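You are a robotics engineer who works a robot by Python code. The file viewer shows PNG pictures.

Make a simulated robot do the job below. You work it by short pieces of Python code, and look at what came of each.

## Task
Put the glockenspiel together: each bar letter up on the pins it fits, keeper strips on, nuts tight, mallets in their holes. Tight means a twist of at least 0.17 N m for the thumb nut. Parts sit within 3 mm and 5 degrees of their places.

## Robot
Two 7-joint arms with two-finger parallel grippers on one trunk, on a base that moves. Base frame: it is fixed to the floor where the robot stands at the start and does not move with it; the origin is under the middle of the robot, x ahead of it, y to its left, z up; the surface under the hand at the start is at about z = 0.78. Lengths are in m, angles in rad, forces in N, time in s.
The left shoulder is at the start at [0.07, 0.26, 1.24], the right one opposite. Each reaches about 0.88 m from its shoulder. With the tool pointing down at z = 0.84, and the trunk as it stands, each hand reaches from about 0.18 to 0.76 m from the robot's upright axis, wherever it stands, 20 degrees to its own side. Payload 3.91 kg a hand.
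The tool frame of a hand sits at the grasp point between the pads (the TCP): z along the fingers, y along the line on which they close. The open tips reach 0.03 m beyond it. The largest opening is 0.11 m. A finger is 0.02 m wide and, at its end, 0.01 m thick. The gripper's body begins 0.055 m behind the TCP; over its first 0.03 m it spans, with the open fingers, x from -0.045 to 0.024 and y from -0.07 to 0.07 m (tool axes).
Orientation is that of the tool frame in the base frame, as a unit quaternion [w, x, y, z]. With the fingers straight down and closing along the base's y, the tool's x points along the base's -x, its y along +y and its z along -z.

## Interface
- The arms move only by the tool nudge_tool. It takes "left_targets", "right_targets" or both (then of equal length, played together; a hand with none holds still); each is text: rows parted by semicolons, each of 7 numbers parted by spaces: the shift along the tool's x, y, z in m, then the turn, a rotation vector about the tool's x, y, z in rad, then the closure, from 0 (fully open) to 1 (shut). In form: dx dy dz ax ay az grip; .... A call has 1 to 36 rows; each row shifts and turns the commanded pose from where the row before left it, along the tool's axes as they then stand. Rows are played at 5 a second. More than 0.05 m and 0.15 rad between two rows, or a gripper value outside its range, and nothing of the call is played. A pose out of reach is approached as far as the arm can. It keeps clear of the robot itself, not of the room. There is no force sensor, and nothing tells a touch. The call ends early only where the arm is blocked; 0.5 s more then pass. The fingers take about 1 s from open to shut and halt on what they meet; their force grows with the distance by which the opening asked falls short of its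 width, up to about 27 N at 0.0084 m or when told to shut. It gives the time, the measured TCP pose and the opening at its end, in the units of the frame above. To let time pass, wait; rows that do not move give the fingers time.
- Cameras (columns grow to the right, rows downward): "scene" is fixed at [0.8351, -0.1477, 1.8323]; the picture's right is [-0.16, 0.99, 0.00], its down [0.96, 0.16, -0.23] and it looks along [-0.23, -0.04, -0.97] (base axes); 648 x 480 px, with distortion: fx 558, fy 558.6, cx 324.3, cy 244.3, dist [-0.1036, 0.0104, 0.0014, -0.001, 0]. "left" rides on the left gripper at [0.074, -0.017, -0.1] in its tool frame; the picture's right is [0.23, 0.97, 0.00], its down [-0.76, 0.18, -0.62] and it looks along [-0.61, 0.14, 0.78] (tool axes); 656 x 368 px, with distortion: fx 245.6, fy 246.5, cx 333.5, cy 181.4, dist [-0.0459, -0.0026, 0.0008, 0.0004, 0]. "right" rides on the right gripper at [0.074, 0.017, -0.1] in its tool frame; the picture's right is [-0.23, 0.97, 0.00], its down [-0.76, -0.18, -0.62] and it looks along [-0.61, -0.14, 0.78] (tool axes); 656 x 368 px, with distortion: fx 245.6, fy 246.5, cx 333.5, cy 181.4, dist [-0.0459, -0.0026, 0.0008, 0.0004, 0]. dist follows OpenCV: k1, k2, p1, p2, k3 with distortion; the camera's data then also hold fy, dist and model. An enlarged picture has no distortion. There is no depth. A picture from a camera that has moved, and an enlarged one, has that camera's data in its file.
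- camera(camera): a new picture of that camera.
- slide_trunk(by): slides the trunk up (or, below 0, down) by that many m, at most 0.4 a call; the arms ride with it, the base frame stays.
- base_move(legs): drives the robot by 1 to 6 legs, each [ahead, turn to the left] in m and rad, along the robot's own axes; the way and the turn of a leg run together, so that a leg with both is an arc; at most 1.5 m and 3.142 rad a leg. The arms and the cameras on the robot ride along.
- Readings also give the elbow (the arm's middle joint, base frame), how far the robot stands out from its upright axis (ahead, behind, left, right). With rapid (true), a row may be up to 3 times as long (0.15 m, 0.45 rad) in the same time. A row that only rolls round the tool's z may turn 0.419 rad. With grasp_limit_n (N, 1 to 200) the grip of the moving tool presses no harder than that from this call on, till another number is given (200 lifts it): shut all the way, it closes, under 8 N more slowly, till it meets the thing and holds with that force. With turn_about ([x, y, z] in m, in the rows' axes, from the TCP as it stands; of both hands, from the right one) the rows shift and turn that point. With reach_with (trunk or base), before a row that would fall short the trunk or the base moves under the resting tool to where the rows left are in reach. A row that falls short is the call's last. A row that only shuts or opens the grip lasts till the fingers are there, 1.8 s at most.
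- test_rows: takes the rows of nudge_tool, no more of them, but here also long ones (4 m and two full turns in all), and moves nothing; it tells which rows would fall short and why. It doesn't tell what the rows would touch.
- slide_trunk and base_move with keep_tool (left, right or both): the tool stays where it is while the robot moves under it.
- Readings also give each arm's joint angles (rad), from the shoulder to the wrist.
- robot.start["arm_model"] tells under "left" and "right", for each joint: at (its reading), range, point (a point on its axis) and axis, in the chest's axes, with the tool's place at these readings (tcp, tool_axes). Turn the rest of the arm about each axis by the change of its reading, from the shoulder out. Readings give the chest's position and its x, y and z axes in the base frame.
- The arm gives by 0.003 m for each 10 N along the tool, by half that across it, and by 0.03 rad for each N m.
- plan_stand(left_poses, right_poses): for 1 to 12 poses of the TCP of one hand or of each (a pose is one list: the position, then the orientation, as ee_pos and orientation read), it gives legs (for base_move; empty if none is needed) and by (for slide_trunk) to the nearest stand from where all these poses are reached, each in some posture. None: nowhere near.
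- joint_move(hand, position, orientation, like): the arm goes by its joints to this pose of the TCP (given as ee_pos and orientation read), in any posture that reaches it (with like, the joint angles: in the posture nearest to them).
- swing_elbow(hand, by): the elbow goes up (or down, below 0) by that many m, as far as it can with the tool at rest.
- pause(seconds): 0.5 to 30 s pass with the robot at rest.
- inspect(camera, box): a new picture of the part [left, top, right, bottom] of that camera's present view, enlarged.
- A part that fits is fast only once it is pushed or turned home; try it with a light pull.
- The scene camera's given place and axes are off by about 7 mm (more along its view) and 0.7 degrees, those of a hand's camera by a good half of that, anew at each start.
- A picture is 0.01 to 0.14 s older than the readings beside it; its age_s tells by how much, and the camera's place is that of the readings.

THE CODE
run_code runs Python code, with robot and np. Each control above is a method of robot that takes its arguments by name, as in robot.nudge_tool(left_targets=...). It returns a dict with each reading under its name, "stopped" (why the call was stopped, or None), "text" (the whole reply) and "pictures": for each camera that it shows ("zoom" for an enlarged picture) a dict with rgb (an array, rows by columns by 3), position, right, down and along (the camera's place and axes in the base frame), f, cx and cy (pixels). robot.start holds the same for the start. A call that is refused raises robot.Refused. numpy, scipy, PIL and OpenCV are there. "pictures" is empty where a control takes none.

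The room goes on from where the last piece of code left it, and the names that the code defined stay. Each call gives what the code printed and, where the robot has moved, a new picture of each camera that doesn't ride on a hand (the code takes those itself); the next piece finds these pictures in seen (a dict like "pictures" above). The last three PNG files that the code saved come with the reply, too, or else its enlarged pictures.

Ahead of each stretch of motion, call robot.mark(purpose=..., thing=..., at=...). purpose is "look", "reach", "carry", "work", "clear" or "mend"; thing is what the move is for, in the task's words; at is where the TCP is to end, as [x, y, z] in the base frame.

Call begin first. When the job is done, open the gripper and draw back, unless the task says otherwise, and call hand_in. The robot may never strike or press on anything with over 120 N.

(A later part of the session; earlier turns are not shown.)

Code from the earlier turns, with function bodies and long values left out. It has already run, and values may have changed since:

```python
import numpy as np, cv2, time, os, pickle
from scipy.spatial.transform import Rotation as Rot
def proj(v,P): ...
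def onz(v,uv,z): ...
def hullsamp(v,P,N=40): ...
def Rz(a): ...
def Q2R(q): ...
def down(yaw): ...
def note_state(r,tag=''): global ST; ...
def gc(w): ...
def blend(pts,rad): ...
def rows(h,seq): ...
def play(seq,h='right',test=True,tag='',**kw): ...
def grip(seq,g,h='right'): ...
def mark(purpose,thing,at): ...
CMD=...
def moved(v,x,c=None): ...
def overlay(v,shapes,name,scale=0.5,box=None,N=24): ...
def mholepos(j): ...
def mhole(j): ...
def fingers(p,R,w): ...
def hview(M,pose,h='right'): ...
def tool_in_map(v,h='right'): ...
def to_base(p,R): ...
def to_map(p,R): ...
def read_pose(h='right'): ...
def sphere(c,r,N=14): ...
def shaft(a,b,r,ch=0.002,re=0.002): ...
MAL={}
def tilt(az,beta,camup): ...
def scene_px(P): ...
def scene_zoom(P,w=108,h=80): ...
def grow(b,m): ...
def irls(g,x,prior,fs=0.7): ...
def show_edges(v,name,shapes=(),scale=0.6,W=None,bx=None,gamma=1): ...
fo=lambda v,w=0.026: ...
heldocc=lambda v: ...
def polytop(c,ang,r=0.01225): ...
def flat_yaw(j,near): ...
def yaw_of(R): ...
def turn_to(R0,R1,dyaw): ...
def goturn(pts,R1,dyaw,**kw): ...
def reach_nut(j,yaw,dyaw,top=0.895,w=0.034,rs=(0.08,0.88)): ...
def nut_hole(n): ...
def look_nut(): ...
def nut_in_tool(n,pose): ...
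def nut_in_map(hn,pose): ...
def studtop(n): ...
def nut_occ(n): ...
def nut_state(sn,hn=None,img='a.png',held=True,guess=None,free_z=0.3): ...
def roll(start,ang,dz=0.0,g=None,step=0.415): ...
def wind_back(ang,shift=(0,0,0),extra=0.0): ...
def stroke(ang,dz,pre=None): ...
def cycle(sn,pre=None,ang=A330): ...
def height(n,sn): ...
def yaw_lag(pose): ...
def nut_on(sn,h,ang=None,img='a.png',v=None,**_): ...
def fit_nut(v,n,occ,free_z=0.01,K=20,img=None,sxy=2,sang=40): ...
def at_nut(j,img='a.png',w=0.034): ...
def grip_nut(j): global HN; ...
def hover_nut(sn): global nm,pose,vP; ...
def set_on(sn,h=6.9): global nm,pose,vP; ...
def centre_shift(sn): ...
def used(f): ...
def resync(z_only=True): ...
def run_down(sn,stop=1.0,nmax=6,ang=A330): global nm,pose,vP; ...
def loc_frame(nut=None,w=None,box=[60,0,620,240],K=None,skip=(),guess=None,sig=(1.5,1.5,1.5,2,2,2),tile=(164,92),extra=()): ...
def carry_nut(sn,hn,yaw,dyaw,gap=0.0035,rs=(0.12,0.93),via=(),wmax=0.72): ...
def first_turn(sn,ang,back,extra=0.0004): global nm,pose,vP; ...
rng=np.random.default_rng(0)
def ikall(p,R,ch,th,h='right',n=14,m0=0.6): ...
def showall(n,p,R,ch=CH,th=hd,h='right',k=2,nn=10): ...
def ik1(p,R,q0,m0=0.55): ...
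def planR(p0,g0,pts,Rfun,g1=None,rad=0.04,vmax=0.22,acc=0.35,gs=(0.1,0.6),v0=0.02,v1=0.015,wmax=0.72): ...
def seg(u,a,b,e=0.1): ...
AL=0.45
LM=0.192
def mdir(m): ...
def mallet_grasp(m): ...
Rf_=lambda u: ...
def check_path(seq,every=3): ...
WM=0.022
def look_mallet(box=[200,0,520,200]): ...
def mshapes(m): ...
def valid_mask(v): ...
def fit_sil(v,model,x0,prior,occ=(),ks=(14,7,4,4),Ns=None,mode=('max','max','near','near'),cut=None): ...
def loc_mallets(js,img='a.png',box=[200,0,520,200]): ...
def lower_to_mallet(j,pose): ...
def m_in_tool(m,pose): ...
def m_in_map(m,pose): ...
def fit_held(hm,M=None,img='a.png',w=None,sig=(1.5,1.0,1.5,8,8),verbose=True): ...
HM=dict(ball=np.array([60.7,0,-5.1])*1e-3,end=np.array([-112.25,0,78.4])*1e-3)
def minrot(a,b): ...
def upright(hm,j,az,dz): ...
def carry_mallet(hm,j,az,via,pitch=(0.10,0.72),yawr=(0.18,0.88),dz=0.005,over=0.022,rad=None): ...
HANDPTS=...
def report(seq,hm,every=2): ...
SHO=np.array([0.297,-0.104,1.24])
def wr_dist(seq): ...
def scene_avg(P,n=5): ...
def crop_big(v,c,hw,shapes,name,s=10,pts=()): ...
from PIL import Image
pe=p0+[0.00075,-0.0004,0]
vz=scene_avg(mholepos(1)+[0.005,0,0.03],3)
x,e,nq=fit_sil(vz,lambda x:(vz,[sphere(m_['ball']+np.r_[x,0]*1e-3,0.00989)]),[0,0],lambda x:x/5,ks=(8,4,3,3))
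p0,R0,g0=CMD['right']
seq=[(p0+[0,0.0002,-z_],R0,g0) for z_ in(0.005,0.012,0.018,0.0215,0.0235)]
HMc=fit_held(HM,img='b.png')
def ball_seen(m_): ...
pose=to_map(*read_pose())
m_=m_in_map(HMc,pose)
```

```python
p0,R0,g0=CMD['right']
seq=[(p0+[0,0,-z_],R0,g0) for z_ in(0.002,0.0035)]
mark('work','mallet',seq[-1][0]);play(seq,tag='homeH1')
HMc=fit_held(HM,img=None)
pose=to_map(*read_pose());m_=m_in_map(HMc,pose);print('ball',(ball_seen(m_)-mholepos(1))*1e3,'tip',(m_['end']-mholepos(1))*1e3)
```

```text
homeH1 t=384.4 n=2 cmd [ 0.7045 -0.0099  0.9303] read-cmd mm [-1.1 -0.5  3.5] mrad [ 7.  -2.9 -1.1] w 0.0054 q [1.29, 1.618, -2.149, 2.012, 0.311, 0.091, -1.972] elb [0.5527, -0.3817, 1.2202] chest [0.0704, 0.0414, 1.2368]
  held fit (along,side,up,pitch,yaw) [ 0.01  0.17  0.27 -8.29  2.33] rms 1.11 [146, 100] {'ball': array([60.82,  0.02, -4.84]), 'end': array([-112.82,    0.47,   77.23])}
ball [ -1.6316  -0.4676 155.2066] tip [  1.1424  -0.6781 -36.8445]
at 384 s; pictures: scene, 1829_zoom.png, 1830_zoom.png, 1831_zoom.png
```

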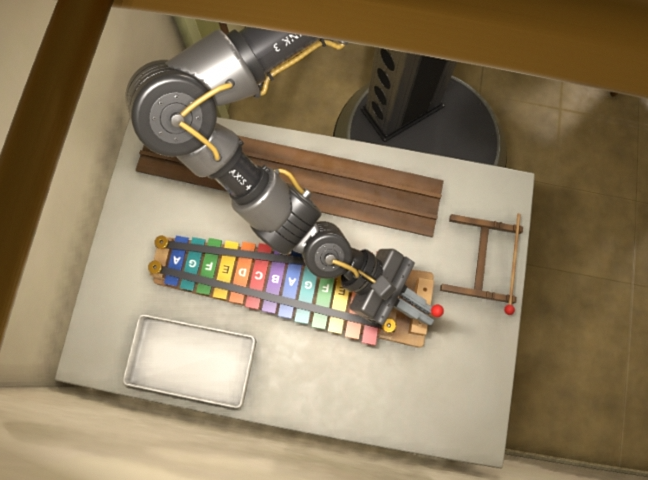

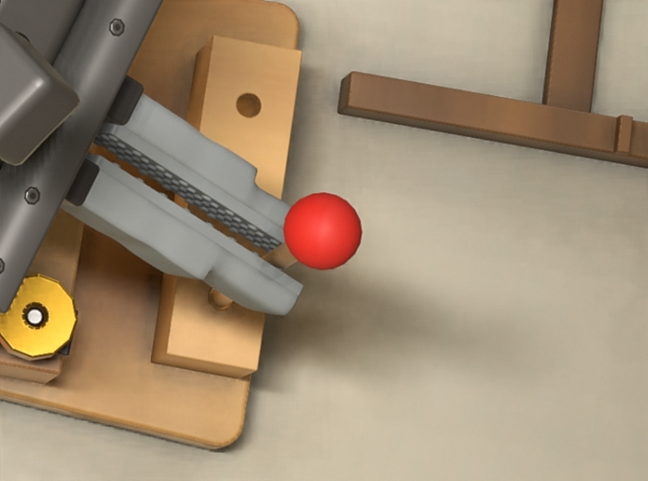

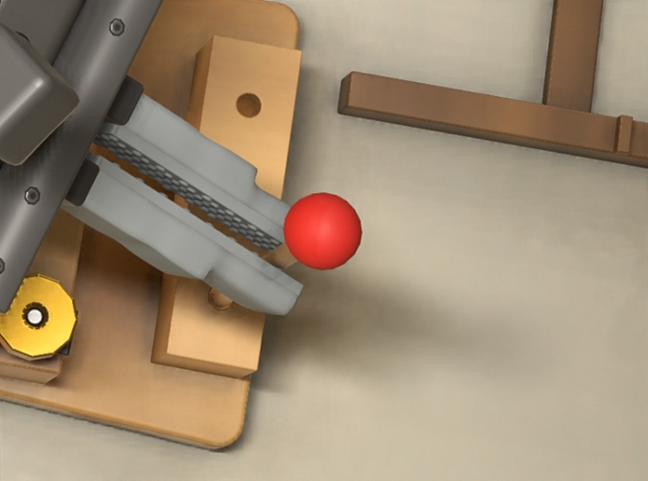

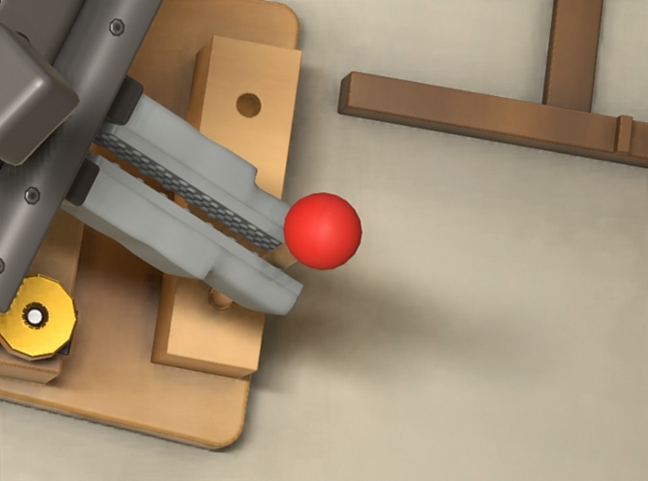

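```python
mark('clear','mallet',CMD['right'][0]);play(grip([],gc(0.026)),tag='relH1',test=False)
DEP=0.0333
B1=ball_seen(dict(ball=mholepos(1)+[0,0,LM-DEP]));print('ball vs hole axis',(B1-mholepos(1))*1e3)
def boxdist(P,lo,hi): return np.linalg.norm(np.maximum(np.maximum(np.array(lo)-P,P-np.array(hi)),0),axis=-1)
def hand_clear(p,R,w,ball,foot):
    t=np.linspace(0,1,14)[:,None];P=(foot+(ball-foot)*t-p)@R;r=np.r_[np.full(13,0.003),0.010]
    Pa=P.copy();Pa[:,1]=abs(Pa[:,1])
    d=[boxdist(Pa,[-.011,w/2,-.056],[.011,w/2+.018,.03]),boxdist(P,[-.047,-.072,-.10],[.026,.072,-.055]),boxdist(P,[.02,-.012,-.15],[.098,.042,-.08]),
       np.hypot(np.maximum(np.hypot(P[:,0],P[:,1])-0.06,0),np.maximum(np.maximum(P[:,2]+0.085,-0.33-P[:,2]),0))]
    return np.array([(a-r).min() for a in d])
def Rpose(az,beta): return Rz(az)@Rot.from_rotvec([0,-beta,0]).as_matrix()@down(0)
print(np.abs(Rpose(1.25,1.12)-tilt(1.25,1.12,True)).max(),np.abs(Rpose(0,-0.45)-tilt(np.pi,0.45,False)).max())
def sched(R0,R1,a0,b0,a1,b1,fa,fb):
    e0=Rot.from_matrix(Rpose(a0,b0).T@R0).as_rotvec();e1=Rot.from_matrix(Rpose(a1,b1).T@R1).as_rotvec()
    return lambda u:Rpose(a0+(a1-a0)*fa(u),b0+(b1-b0)*fb(u))@Rot.from_rotvec(e0+(e1-e0)*seg(u,0.15,0.85)).as_matrix()
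pg,Rg=mallet_grasp(MAL[1]);p1,R1=to_base(pg+[0,0,0.024],Rg);p0,R0,g0=CMD['right']
def reach2(via,ya,pi_):
    Rf=sched(R0,R1,1.25,np.pi/2-AL,-0.015,-AL,lambda u:seg(u,*ya,0.2),lambda u:seg(u,*pi_,0.2))
    return planR(p0,g0,[p0-R0[:,2]*0.04]+via+[p1+[0,0,0.06],p1],Rf,g1=gc(WM),gs=(0.3,0.7),rad=[(0.02,0.03)]+[0.07]*len(via)+[(0.06,0.035)],wmax=0.66)
def clear_rep(seq,w): return np.array([hand_clear(*to_map(p_,R_k),w,B1,mholepos(1)).min() for p_,R_k,g_ in seq])
for via,ya,pi_ in [([[0.62,-0.02,0.965]],(0.35,0.85),(0.08,0.82)),([[0.625,-0.03,0.965]],(0.40,0.88),(0.08,0.78)),([[0.61,-0.03,0.955]],(0.42,0.88),(0.08,0.8))]:
    seq=reach2([np.array(a) for a in via],ya,pi_);print(via,len(seq));print('  clear',(clear_rep(seq,0.026)*1e3).round(0));print('  wrist',wr_dist(seq).round(2))
```

```text
relH1 t=385.2 n=1 cmd [ 0.7045 -0.0099  0.9303] read-cmd mm [-1.3 -0.1 -0.8] mrad [-2.4 -5.  -3.1] w 0.0265 q [1.288, 1.614, -2.15, 2.014, 0.309, 0.082, -1.977] elb [0.5559, -0.379, 1.2179] chest [0.071, 0.0425, 1.2378]
ball vs hole axis [ -0.2085   0.3252 158.7   ]
1.1102230246251565e-16 1.2246467991473532e-16
[[0.62, -0.02, 0.965]] 24
  clear [  9.  17.  23.  26.  33.  41.  38.  27.  24.  24.  26.  30.  35.  41.  47.  52.  58.  63.  68.  81.  96. 103. 102. 101.]
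  wrist [0.41 0.4  0.38 0.34 0.32 0.3  0.28 0.28 0.28 0.29 0.31 0.33 0.36 0.38 0.41 0.44 0.46 0.48 0.5  0.51 0.52 0.52 0.53 0.53]
[[0.625, -0.03, 0.965]] 24
  clear [  9.  18.  26.  30.  35.  40.  39.  23.  18.  20.  25.  30.  37.  43.  49.  56.  62.  68.  73.  81.  95. 103. 102. 101.]
  wrist [0.41 0.4  0.38 0.34 0.32 0.3  0.29 0.29 0.3  0.32 0.33 0.36 0.38 0.41 0.44 0.47 0.49 0.5  0.51 0.51 0.52 0.52 0.53 0.53]
[[0.61, -0.03, 0.955]] 25
  clear [  9.  18.  25.  31.  40.  48.  50.  34.  25.  26.  30.  34.  39.  44.  49.  55.  60.  65.  69.  74.  84.  96. 103. 102. 101.]
  wrist [0.41 0.4  0.38 0.35 0.32 0.3  0.28 0.28 0.29 0.3  0.32 0.34 0.36 0.39 0.41 0.44 0.47 0.49 0.5  0.51 0.51 0.52 0.52 0.53 0.53]
at 385 s; pictures: scene, 1834_zoom.png, 1835_zoom.png, 1836_zoom.png
```

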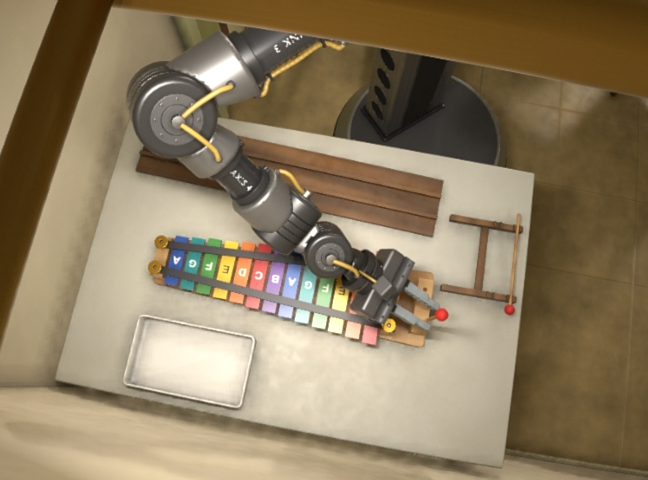

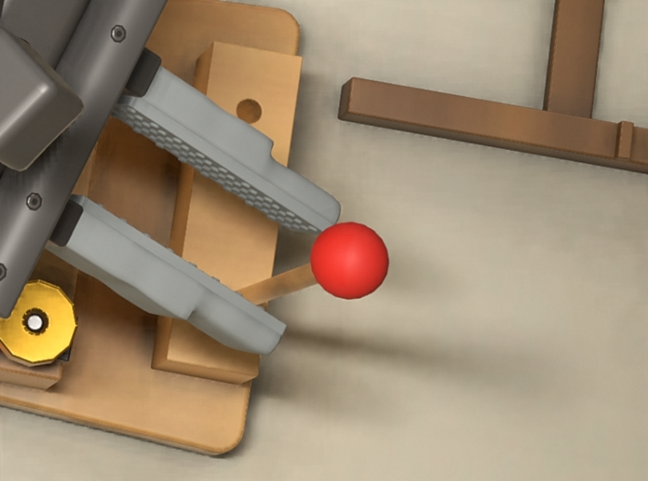

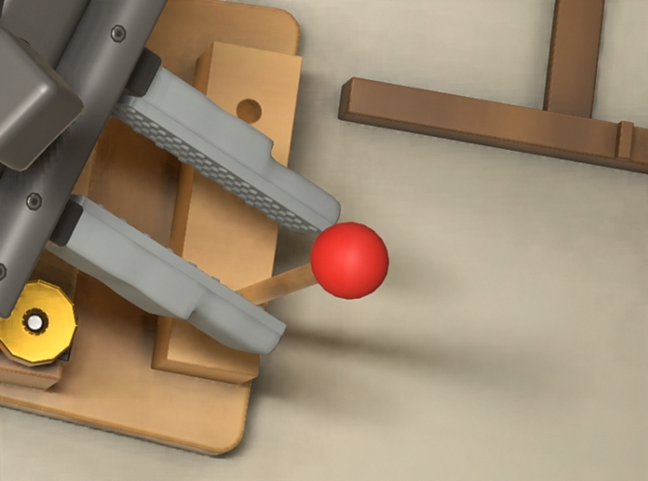

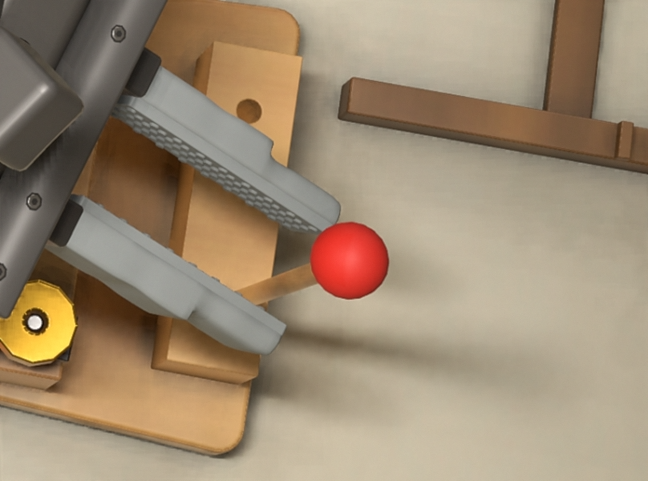

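```python
def ball_blob(guess,n=2):
    v=scene_avg(guess,n);im=v['rgb'].astype(float);red=(im[...,0]>110)&(im[...,0]>2.6*im[...,1])&(im[...,0]>2.6*im[...,2])
    nl,lab,st,cen=cv2.connectedComponentsWithStats(red.astype(np.uint8));u=proj(v,guess)
    k=min([k for k in range(1,nl) if st[k,4]>1200],key=lambda k:np.linalg.norm(cen[k]-u));c=onz(v,cen[k],guess[2])
    x,e,nq=fit_sil(v,lambda x:(v,[sphere(c+np.r_[x,0]*1e-3,0.00989)]),[0,0],lambda x:x/5,ks=(8,4,3,3));return c+np.r_[x,0]*1e-3,e
B1,e=ball_blob(mholepos(1)+[0,0,LM-DEP]);d_=(B1-mholepos(1))*1e3;print('ball vs hole axis',d_,e,'lean deg',np.degrees(np.hypot(*d_[:2])/(192-16.6)))
resync()
p0,R0,g0=CMD['right']
seq=reach2([np.array([0.612,-0.03,0.962])],(0.42,0.88),(0.08,0.8));print(len(seq));print('  clear',(clear_rep(seq,0.026)*1e3).round(0));print('  wrist',wr_dist(seq).round(2))
for k,(p_,R_k,g_) in enumerate(seq):
    if k%2==0 or k==len(seq)-1: print(k,p_.round(3),'wrist',(p_-R_k[:,2]*0.272).round(2),'low %.3f'%(HANDPTS@R_k.T+p_)[:,2].min())
print(robot.test_rows(right_targets=rows('right',seq))['text'])
```

```text
ball vs hole axis [  3.7338   6.3083 158.7   ] 0.21414656254141295 lean deg 2.394544566447623
  belief shifted [ 0.   0.  -0.8]
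25
  clear [10. 21. 30. 36. 44. 50. 56. 41. 30. 28. 30. 33. 38. 42. 47. 52. 57. 61. 65. 70. 80. 93. 99. 97. 96.]
  wrist [0.41 0.4  0.38 0.35 0.32 0.3  0.28 0.28 0.29 0.3  0.32 0.34 0.36 0.39 0.41 0.44 0.47 0.49 0.5  0.51 0.51 0.52 0.52 0.53 0.53]
0 [ 0.702 -0.019  0.934] wrist [ 0.62 -0.25  1.05] low 0.912
2 [ 0.676 -0.04   0.95 ] wrist [ 0.6  -0.27  1.08] low 0.927
4 [ 0.637 -0.031  0.956] wrist [ 0.57 -0.23  1.13] low 0.929
6 [ 0.616 -0.005  0.954] wrist [ 0.57 -0.15  1.18] low 0.924
8 [0.609 0.027 0.946] wrist [ 0.58 -0.06  1.2 ] low 0.915
10 [0.607 0.053 0.939] wrist [0.59 0.02 1.21] low 0.908
12 [0.606 0.073 0.934] wrist [0.61 0.08 1.21] low 0.904
14 [0.605 0.094 0.928] wrist [0.64 0.12 1.2 ] low 0.897
16 [0.604 0.115 0.923] wrist [0.68 0.16 1.18] low 0.891
18 [0.602 0.138 0.916] wrist [0.71 0.17 1.16] low 0.884
20 [0.601 0.165 0.901] wrist [0.72 0.17 1.15] low 0.869
22 [0.6   0.18  0.866] wrist [0.72 0.18 1.11] low 0.835
24 [0.6   0.18  0.845] wrist [0.72 0.18 1.09] low 0.813
every row is in reach
at 385 s; pictures: scene, 1838_zoom.png, 1839_zoom.png
```

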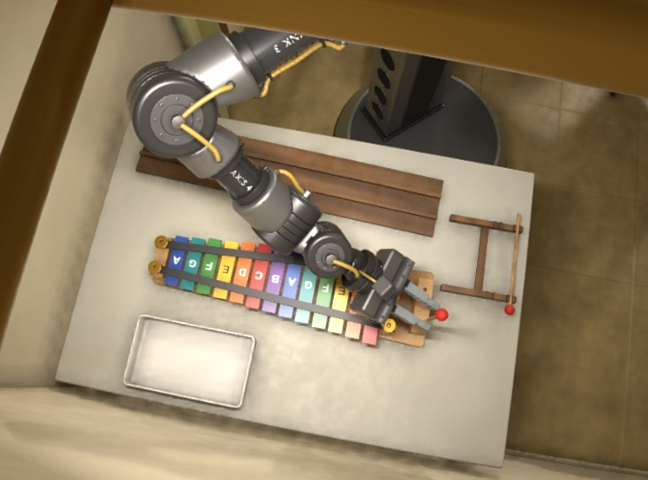

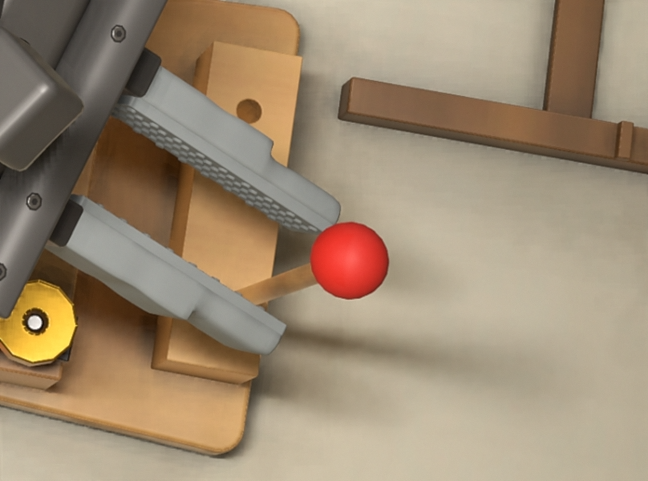

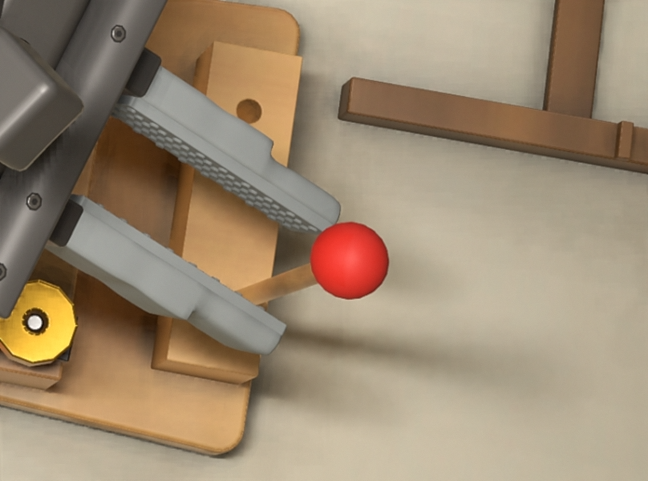

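```python
mark('reach','mallet',to_base(pg,Rg)[0]);play(seq,tag='hovM1')
vh,pose=loc_mallets([1])
print('tool-target mm',((pose[0]-pg)*1e3).round(2),'mrad',(Rot.from_matrix(pose[1]@Rg.T).as_rotvec()*1e3).round(1))
```

```text
hovM1 t=390.7 n=25 cmd [0.5997 0.18   0.8449] read-cmd mm [-0.6 -0.2  1.2] mrad [-4.6 -1.   5.1] w 0.0222 q [1.459, 0.618, -1.932, 1.487, -1.121, 0.393, 0.047] elb [0.6668, -0.0339, 1.1941] chest [0.0703, 0.0422, 1.2413]
  mallet loc [-0.47 -0.45 -0.09 -0.02  0.4  -0.6 ] rms 0.67 [32, 207]
tool-target mm [-0.47 -0.45 23.91] mrad [-4.6 -0.6  4.6]
at 391 s; pictures: scene, a.png
```

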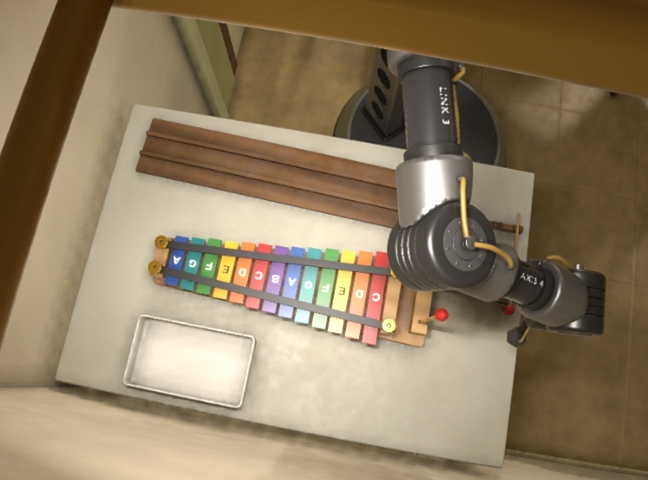

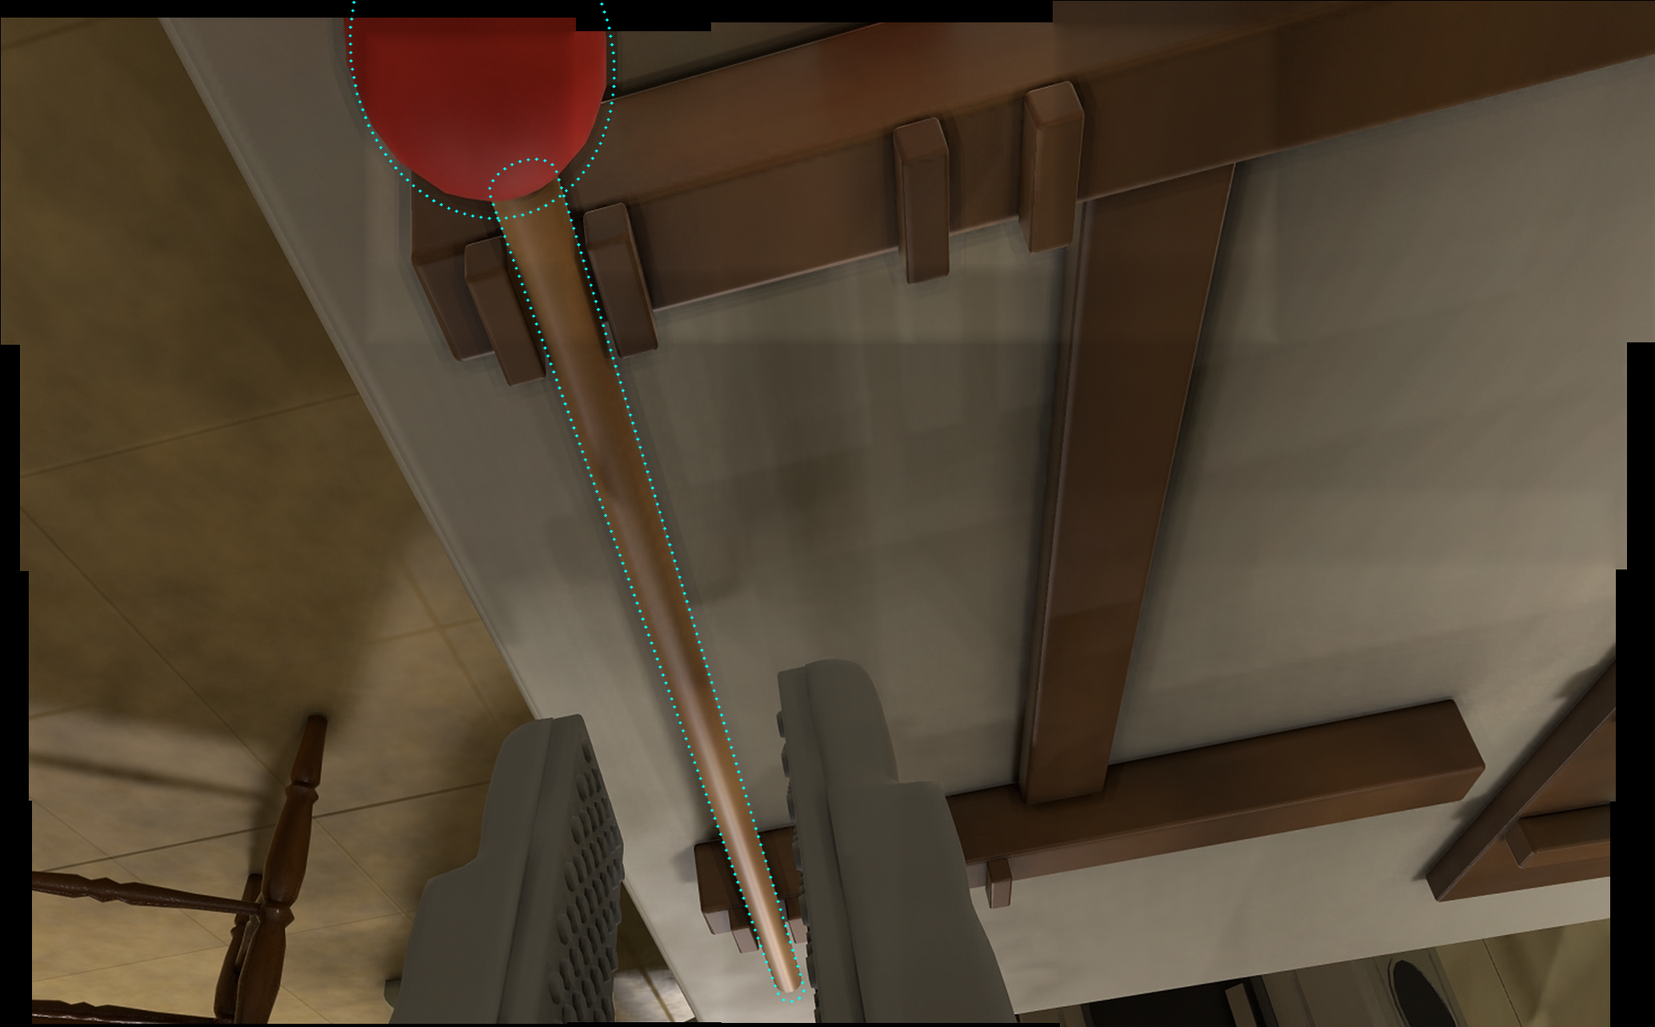

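```python
def loc_mallets(js,img='a.png',box=[200,0,520,200]):
    M=look_mallet(box);pose=to_map(np.array(ST['right_ee_pos']),Q2R(ST['right_orientation']));v=hview(M,pose);sh=sum([mshapes(MAL[j]) for j in js],[]);sig=np.array([1.5,1.5,1.5,2,2,2])
    x,e,n=fit_sil(v,lambda x:(moved(v,x,pose[0]),sh),np.zeros(6),lambda x:x/sig*2,occ=fingers(*pose,ST['right_grip_width'])[:2],Ns=[200,240]*len(js),ks=(22,12,6,4,4),mode=('max','max','max','near','near'))
    w=moved(v,x,pose[0]);print('  mallet loc',x.round(2),'rms %.2f'%e,n);overlay(w,sh,img,0.8);return w,tool_in_map(w)
vh,pose=loc_mallets([1])
print('tool-target mm',((pose[0]-pg)*1e3).round(2),'mrad',(Rot.from_matrix(pose[1]@Rg.T).as_rotvec()*1e3).round(1))
```

```text
mallet loc [-0.15 -0.64  0.74 -0.01  0.05 -0.75] rms 0.81 [86, 209]
tool-target mm [-0.73 -0.84 25.97] mrad [-4.6 -0.9  4.4]
at 391 s; pictures: a.png
```

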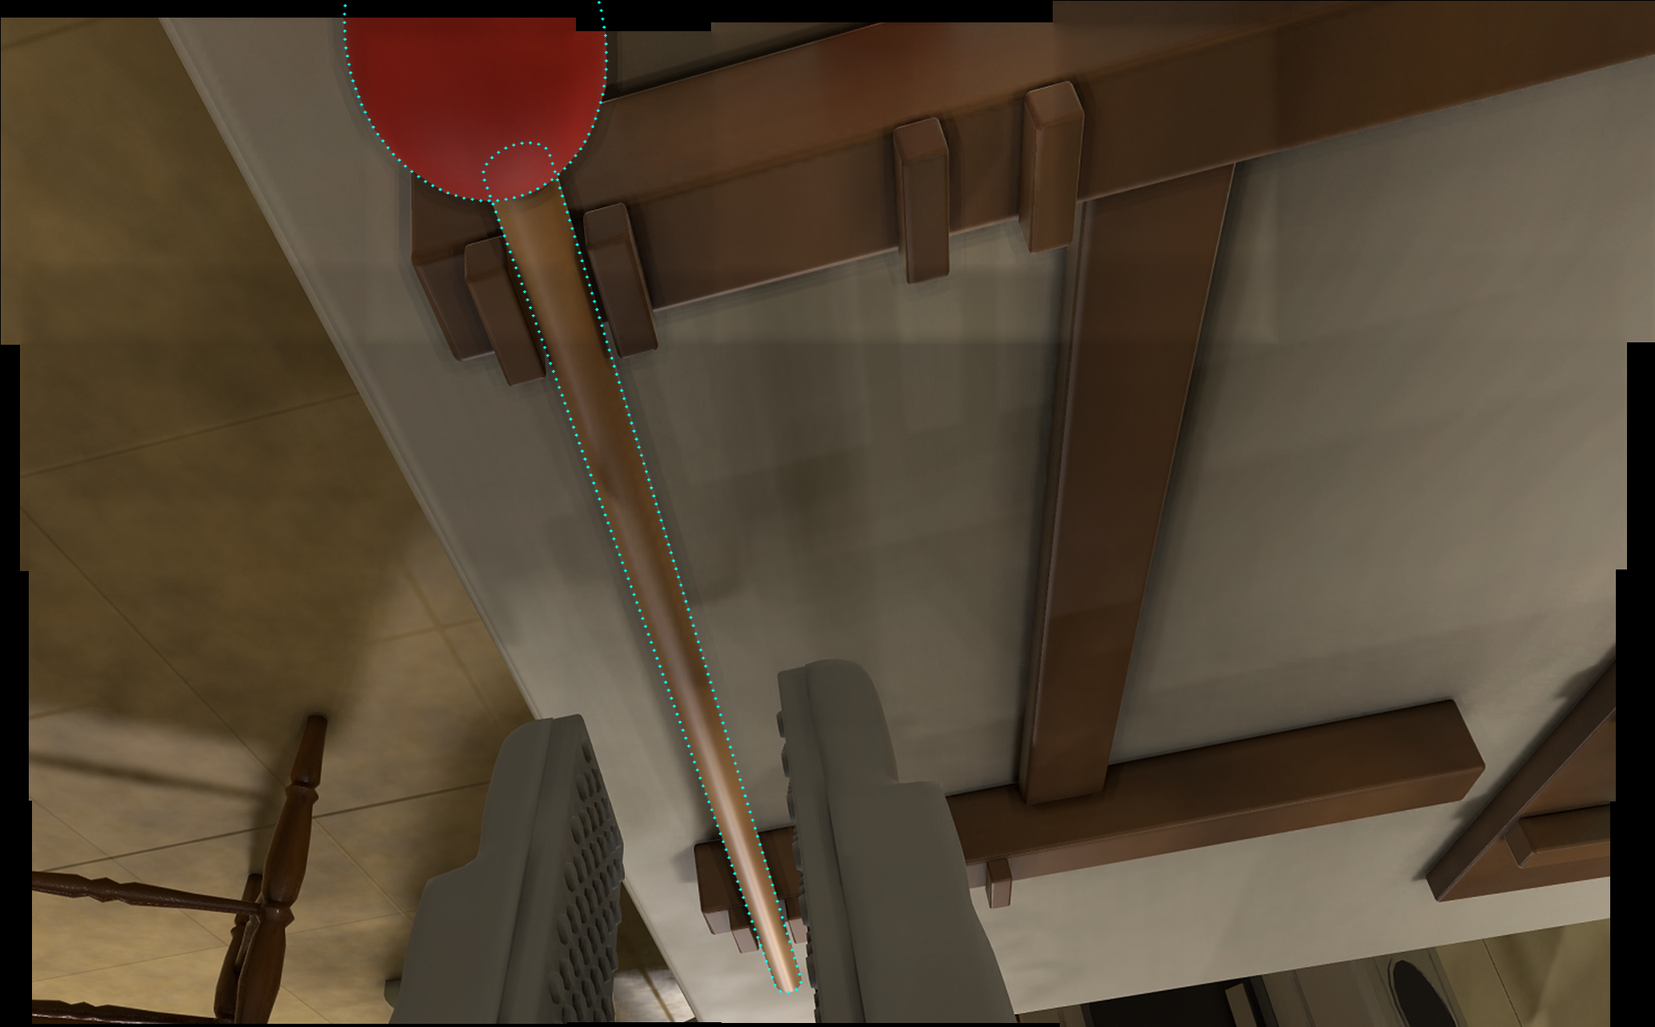

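```python
resync()
play(lower_to_mallet(1,pose),tag='atM1')
vh0,pose=loc_mallets([1],img='a.png')
print('tool-target mm',((pose[0]-pg)*1e3).round(2),'mrad',(Rot.from_matrix(pose[1]@Rg.T).as_rotvec()*1e3).round(1))
HM0=m_in_tool(MAL[1],pose);print({k:(v*1e3).round(2) for k,v in HM0.items()})
assert np.abs(pose[0]-pg).max()<0.002
mark('reach','mallet',CMD['right'][0]);play(grip([],1.0),tag='gripM1',grasp_limit_n=10,test=False)
HMg=fit_held(HM0,img='b.png')
```

```text
belief shifted [0.  0.  1.2]
atM1 t=391.9 n=3 cmd [0.6005 0.1809 0.8201] read-cmd mm [-1.7 -2.3 -0.2] mrad [-4.4  2.9 -0.5] w 0.0189 q [1.426, 0.593, -1.972, 1.431, -1.066, 0.396, 0.031] elb [0.6624, -0.0254, 1.1787] chest [0.0703, 0.0422, 1.2408]
  mallet loc [ 0.99  1.16  0.99  0.06  0.42 -1.21] rms 0.99 [183, 162]
tool-target mm [ 0.07 -0.27  0.02] mrad [-4.3  3.3 -4.3]
{'ball': array([60.3 , -0.61, -5.24]), 'end': array([-112.41,    0.22,   78.66])}
gripM1 t=393.6 n=1 cmd [0.6005 0.1809 0.8201] read-cmd mm [ 0.4 -0.1 -0.4] mrad [-0.5  2.9 -1.3] w 0.0052 q [1.422, 0.595, -1.97, 1.428, -1.063, 0.396, 0.026] elb [0.6624, -0.0254, 1.1787] chest [0.0702, 0.0422, 1.2408]
  held fit (along,side,up,pitch,yaw) [ 0.27  0.59  1.21 -6.25  0.16] rms 1.01 [146, 93] {'ball': array([59.71, -0.03, -5.84]), 'end': array([-113.52,    0.83,   76.98])}
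at 394 s; pictures: scene, a.png, b.png
```

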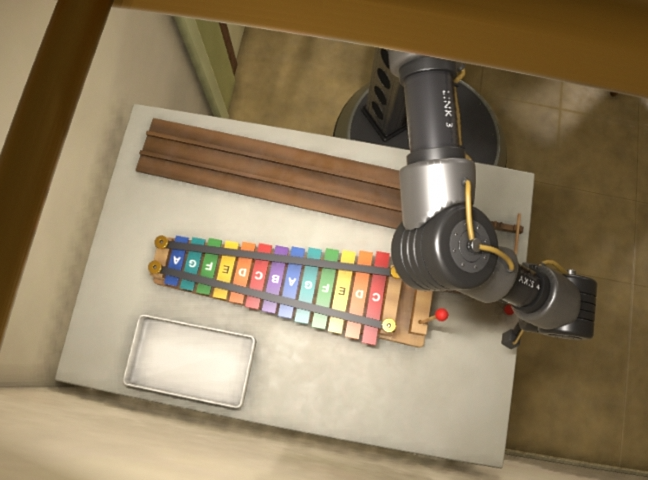

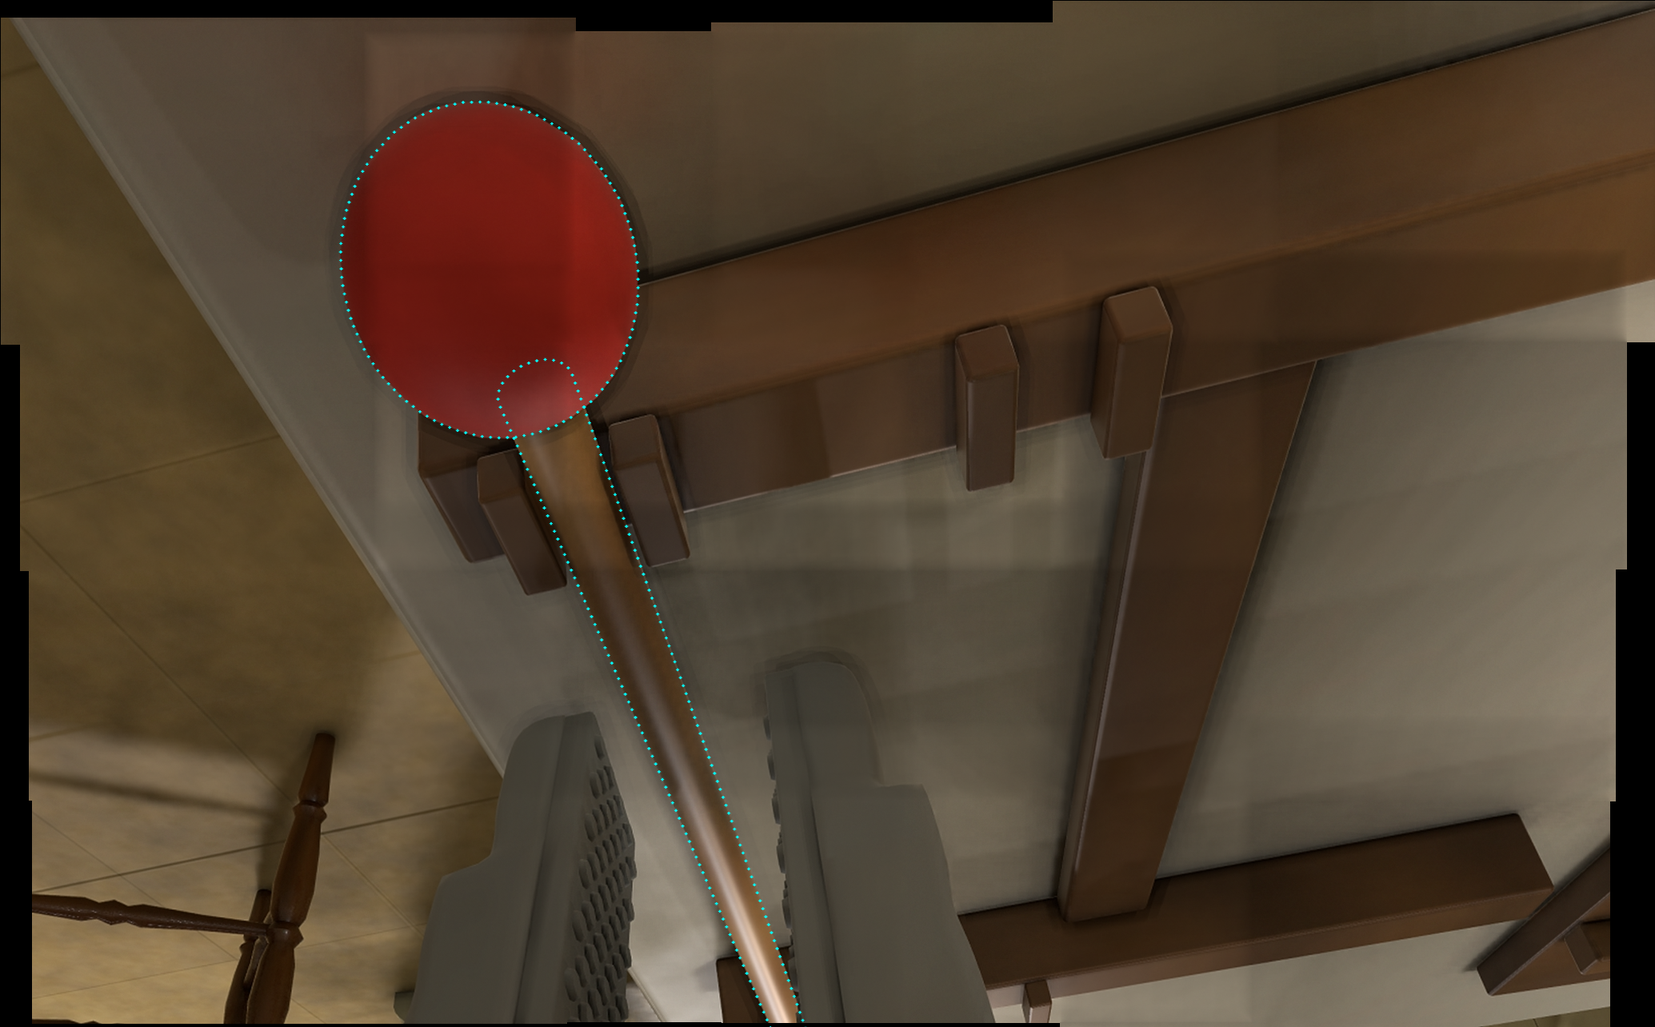

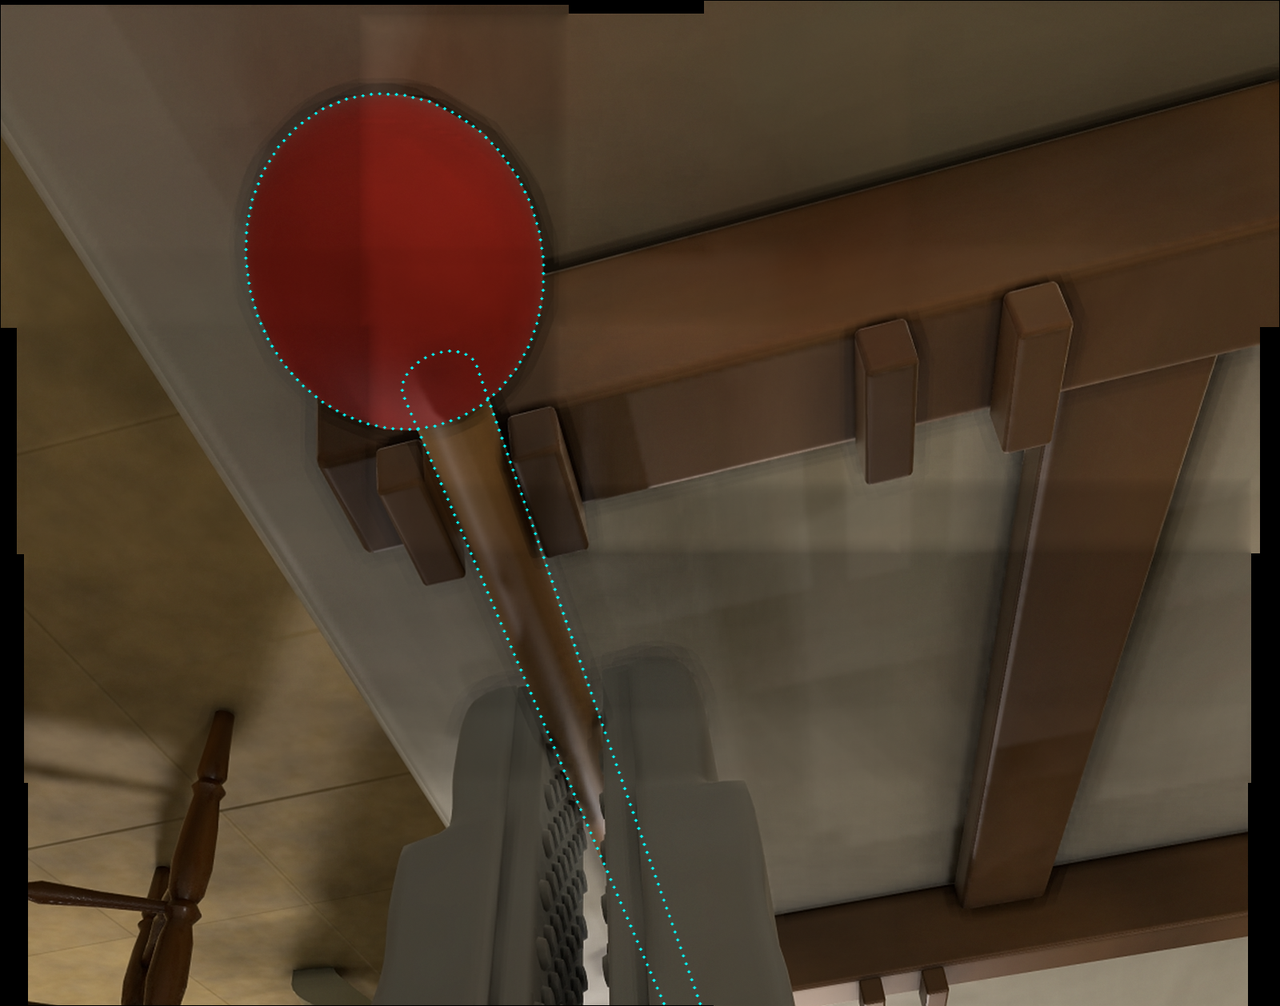

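```python
HM=dict(ball=np.array([59.7,0,-5.85])*1e-3,end=np.array([-113.0,0,78.05])*1e-3)
p0,R0,g0=CMD['right'];AZ2=1.45
p1,R1=to_base(*upright(HM,0,AZ2,0.0065))
STAT=[([0.629,-0.002,0.78],[0.729,0.026,0.8345]),([0.605,-0.06,0.78],[0.74,-0.031,0.861]),([0.595,-0.5,0.78],[0.765,-0.06,0.847]),([0.455,0.03,0.78],[0.64,0.195,0.805]),([0.40,-0.55,0.78],[0.55,0.02,0.805])]
def geom(x):
    pts=[p0+[0,0,0.05],x[:3],p1+[0,0,0.03],p1];rad=[(0.03,0.05),0.09,(0.05,0.022)]
    Rf=sched(R0,R1,-0.015,-AL,AZ2,np.pi/2-AL,lambda u:seg(u,x[3],x[4],0.2),lambda u:seg(u,x[5],x[6],0.2));return pts,rad,Rf
def evalpath(x,n=36):
    pts,rad,Rf=geom(x);P,s=blend([p0]+pts,rad);o=[]
    for i in np.linspace(0,599,n).astype(int):
        p,R=to_map(P[i],Rf(i/599));m=m_in_map(HM,(p,R));S_=m['end']+(m['ball']-m['end'])*np.linspace(0,1,8)[:,None]
        st=min(boxdist(S_,lo,hi).min() for lo,hi in STAT)-0.003
        if s[i]<0.03 or s[-1]-s[i]<0.022: st=0.05
        ax=mholepos(1)+(B1-mholepos(1))*np.linspace(0,1,8)[:,None];mm=np.linalg.norm(S_[:,None]-ax[None],axis=2).min()-0.02
        w=P[i]-R[:,2]*0.272;o.append([hand_clear(p,R,0.006,B1,mholepos(1)).min(),st,mm,np.linalg.norm(w-SHO),w[2]])
    return np.array(o),s[-1]
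def cost(x):
    if not(0.09<=x[3]<x[4]-0.35 and x[4]<=0.92 and 0.09<=x[5]<x[6]-0.35 and x[6]<=0.93): return 10
    o,L=evalpath(x);m=o.min(0)
    return L+12*(max(0,0.03-m[0])+max(0,0.02-m[1])+max(0,0.03-m[2]))+6*(max(0,0.285-m[3])+max(0,o[:,4].max()-1.25))
import time;t0_=time.time();xb=np.array([0.61,0.08,0.99,0.12,0.6,0.15,0.9]);cb=cost(xb);print(cb)
for it in range(500):
    x=xb+rng.normal(0,1,7)*np.array([.012,.02,.01,.04,.04,.04,.03])*(rng.random(7)<0.5)*(1 if it<300 else 0.4);c_=cost(x)
    if c_<cb: xb,cb=x,c_
    if time.time()-t0_>40: break
o,L=evalpath(xb);print(it,xb.round(3),cb,L,o.min(0).round(3),o[:,4].max())
pts,rad,Rf=geom(xb);seq=planR(p0,g0,pts,Rf,rad=rad,wmax=0.62);print(len(seq));report(seq,HM,2)
print(robot.test_rows(right_targets=rows('right',seq))['text'])
```

```text
0.33230218587322896
499 [0.602 0.057 0.968 0.141 0.581 0.163 0.855] 0.3008434358087283 0.3008434358087283 [0.03  0.02  0.04  0.298 1.065] 1.1950027536959533
26
0 tcp [0.599 0.181 0.833] tip [0.464 0.184 0.812] ball [0.656 0.18  0.812] wrist [0.72 0.18 1.08] low 0.802
2 tcp [0.599 0.172 0.873] tip [0.464 0.171 0.851] ball [0.656 0.172 0.852] wrist [0.72 0.17 1.12] low 0.841
4 tcp [0.6   0.158 0.889] tip [0.469 0.127 0.859] ball [0.656 0.171 0.873] wrist [0.7  0.18 1.14] low 0.858
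6 tcp [0.6   0.146 0.9  ] tip [0.483 0.09  0.854] ball [0.653 0.172 0.89 ] wrist [0.66 0.18 1.16] low 0.868
8 tcp [0.6   0.135 0.909] tip [0.503 0.061 0.846] ball [0.647 0.171 0.907] wrist [0.63 0.15 1.18] low 0.878
10 tcp [0.6   0.123 0.918] tip [0.527 0.039 0.838] ball [0.639 0.168 0.925] wrist [0.6  0.12 1.19] low 0.888
12 tcp [0.6   0.112 0.927] tip [0.552 0.025 0.833] ball [0.628 0.163 0.942] wrist [0.58 0.08 1.19] low 0.896
14 tcp [0.601 0.1   0.936] tip [0.575 0.018 0.829] ball [0.617 0.153 0.959] wrist [0.58 0.03 1.19] low 0.905
16 tcp [0.602 0.085 0.948] tip [0.593 0.02  0.827] ball [0.609 0.135 0.98 ] wrist [ 0.59 -0.04  1.19] low 0.916
18 tcp [0.606 0.065 0.963] tip [0.602 0.031 0.83 ] ball [0.611 0.105 1.006] wrist [ 0.59 -0.11  1.17] low 0.934
20 tcp [0.613 0.043 0.977] tip [0.613 0.043 0.84 ] ball [0.617 0.073 1.029] wrist [ 0.59 -0.18  1.13] low 0.952
22 tcp [0.634 0.01  0.995] tip [0.637 0.03  0.859] ball [0.637 0.03  1.051] wrist [ 0.6  -0.23  1.11] low 0.973
24 tcp [ 0.647 -0.008  0.984] tip [0.649 0.013 0.848] ball [0.649 0.013 1.04 ] wrist [ 0.62 -0.25  1.1 ] low 0.961
25 tcp [ 0.647 -0.008  0.976] tip [0.649 0.013 0.841] ball [0.649 0.013 1.033] wrist [ 0.62 -0.25  1.09] low 0.954
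every row is in reach
at 394 s; pictures: scene
```

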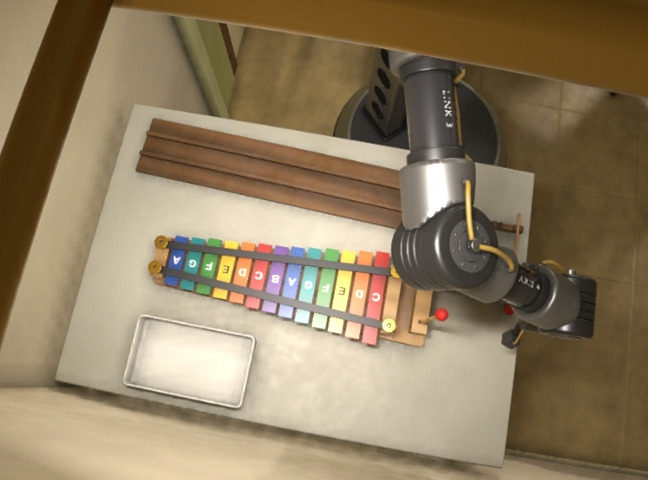

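```python
xb[2]+=0.010;o,L=evalpath(xb);print(o.min(0).round(3))
pts,rad,Rf=geom(xb);seq=planR(p0,g0,pts,Rf,rad=rad,wmax=0.62)
mark('carry','mallet',seq[-1][0]);play(seq,tag='hovH0')
pose=to_map(*read_pose());m_=m_in_map(HM,pose)
vz=scene_avg(mholepos(0)+[0.005,0,0.03])
crop_big(vz,proj(vz,mholepos(0))+[12,-6],38,[mhole(0),shaft(m_['end'],m_['ball'],0.00295)],'a.png',pts=[mholepos(0),m_['end']])
b_,e=ball_blob(m_['ball']);print('ball seen',(b_-mholepos(0))*1e3,'model ball',(m_['ball']-mholepos(0))*1e3,'model tip',(m_['end']-mholepos(0))*1e3)
HMc=fit_held(HM,img=None)
print('first mallet',(ball_blob(B1)[0]-mholepos(1))*1e3)
```

```text
[0.032 0.023 0.04  0.296 1.065]
hovH0 t=399.3 n=26 cmd [ 0.6481 -0.0086  0.9743] read-cmd mm [-1.4 -0.5 -0.3] mrad [ 2.6 -2.  -2.7] w 0.0052 q [1.459, 1.759, -2.117, 2.164, 0.007, 0.204, -2.061] elb [0.515, -0.4153, 1.2265] chest [0.0714, 0.0424, 1.2381]
ball seen [ -2.0652  -0.1454 198.5598] model ball [ -0.0597  -0.1526 198.5598] model tip [0.334  0.3446 6.5595]
  held fit (along,side,up,pitch,yaw) [ 0.07  0.21  0.23 -5.77  2.11] rms 1.06 [146, 95] {'ball': array([59.7 ,  0.07, -5.68]), 'end': array([-113.48,    0.48,   77.23])}
first mallet [  3.8102   6.3354 158.7   ]
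at 399 s; pictures: scene, a.png
```

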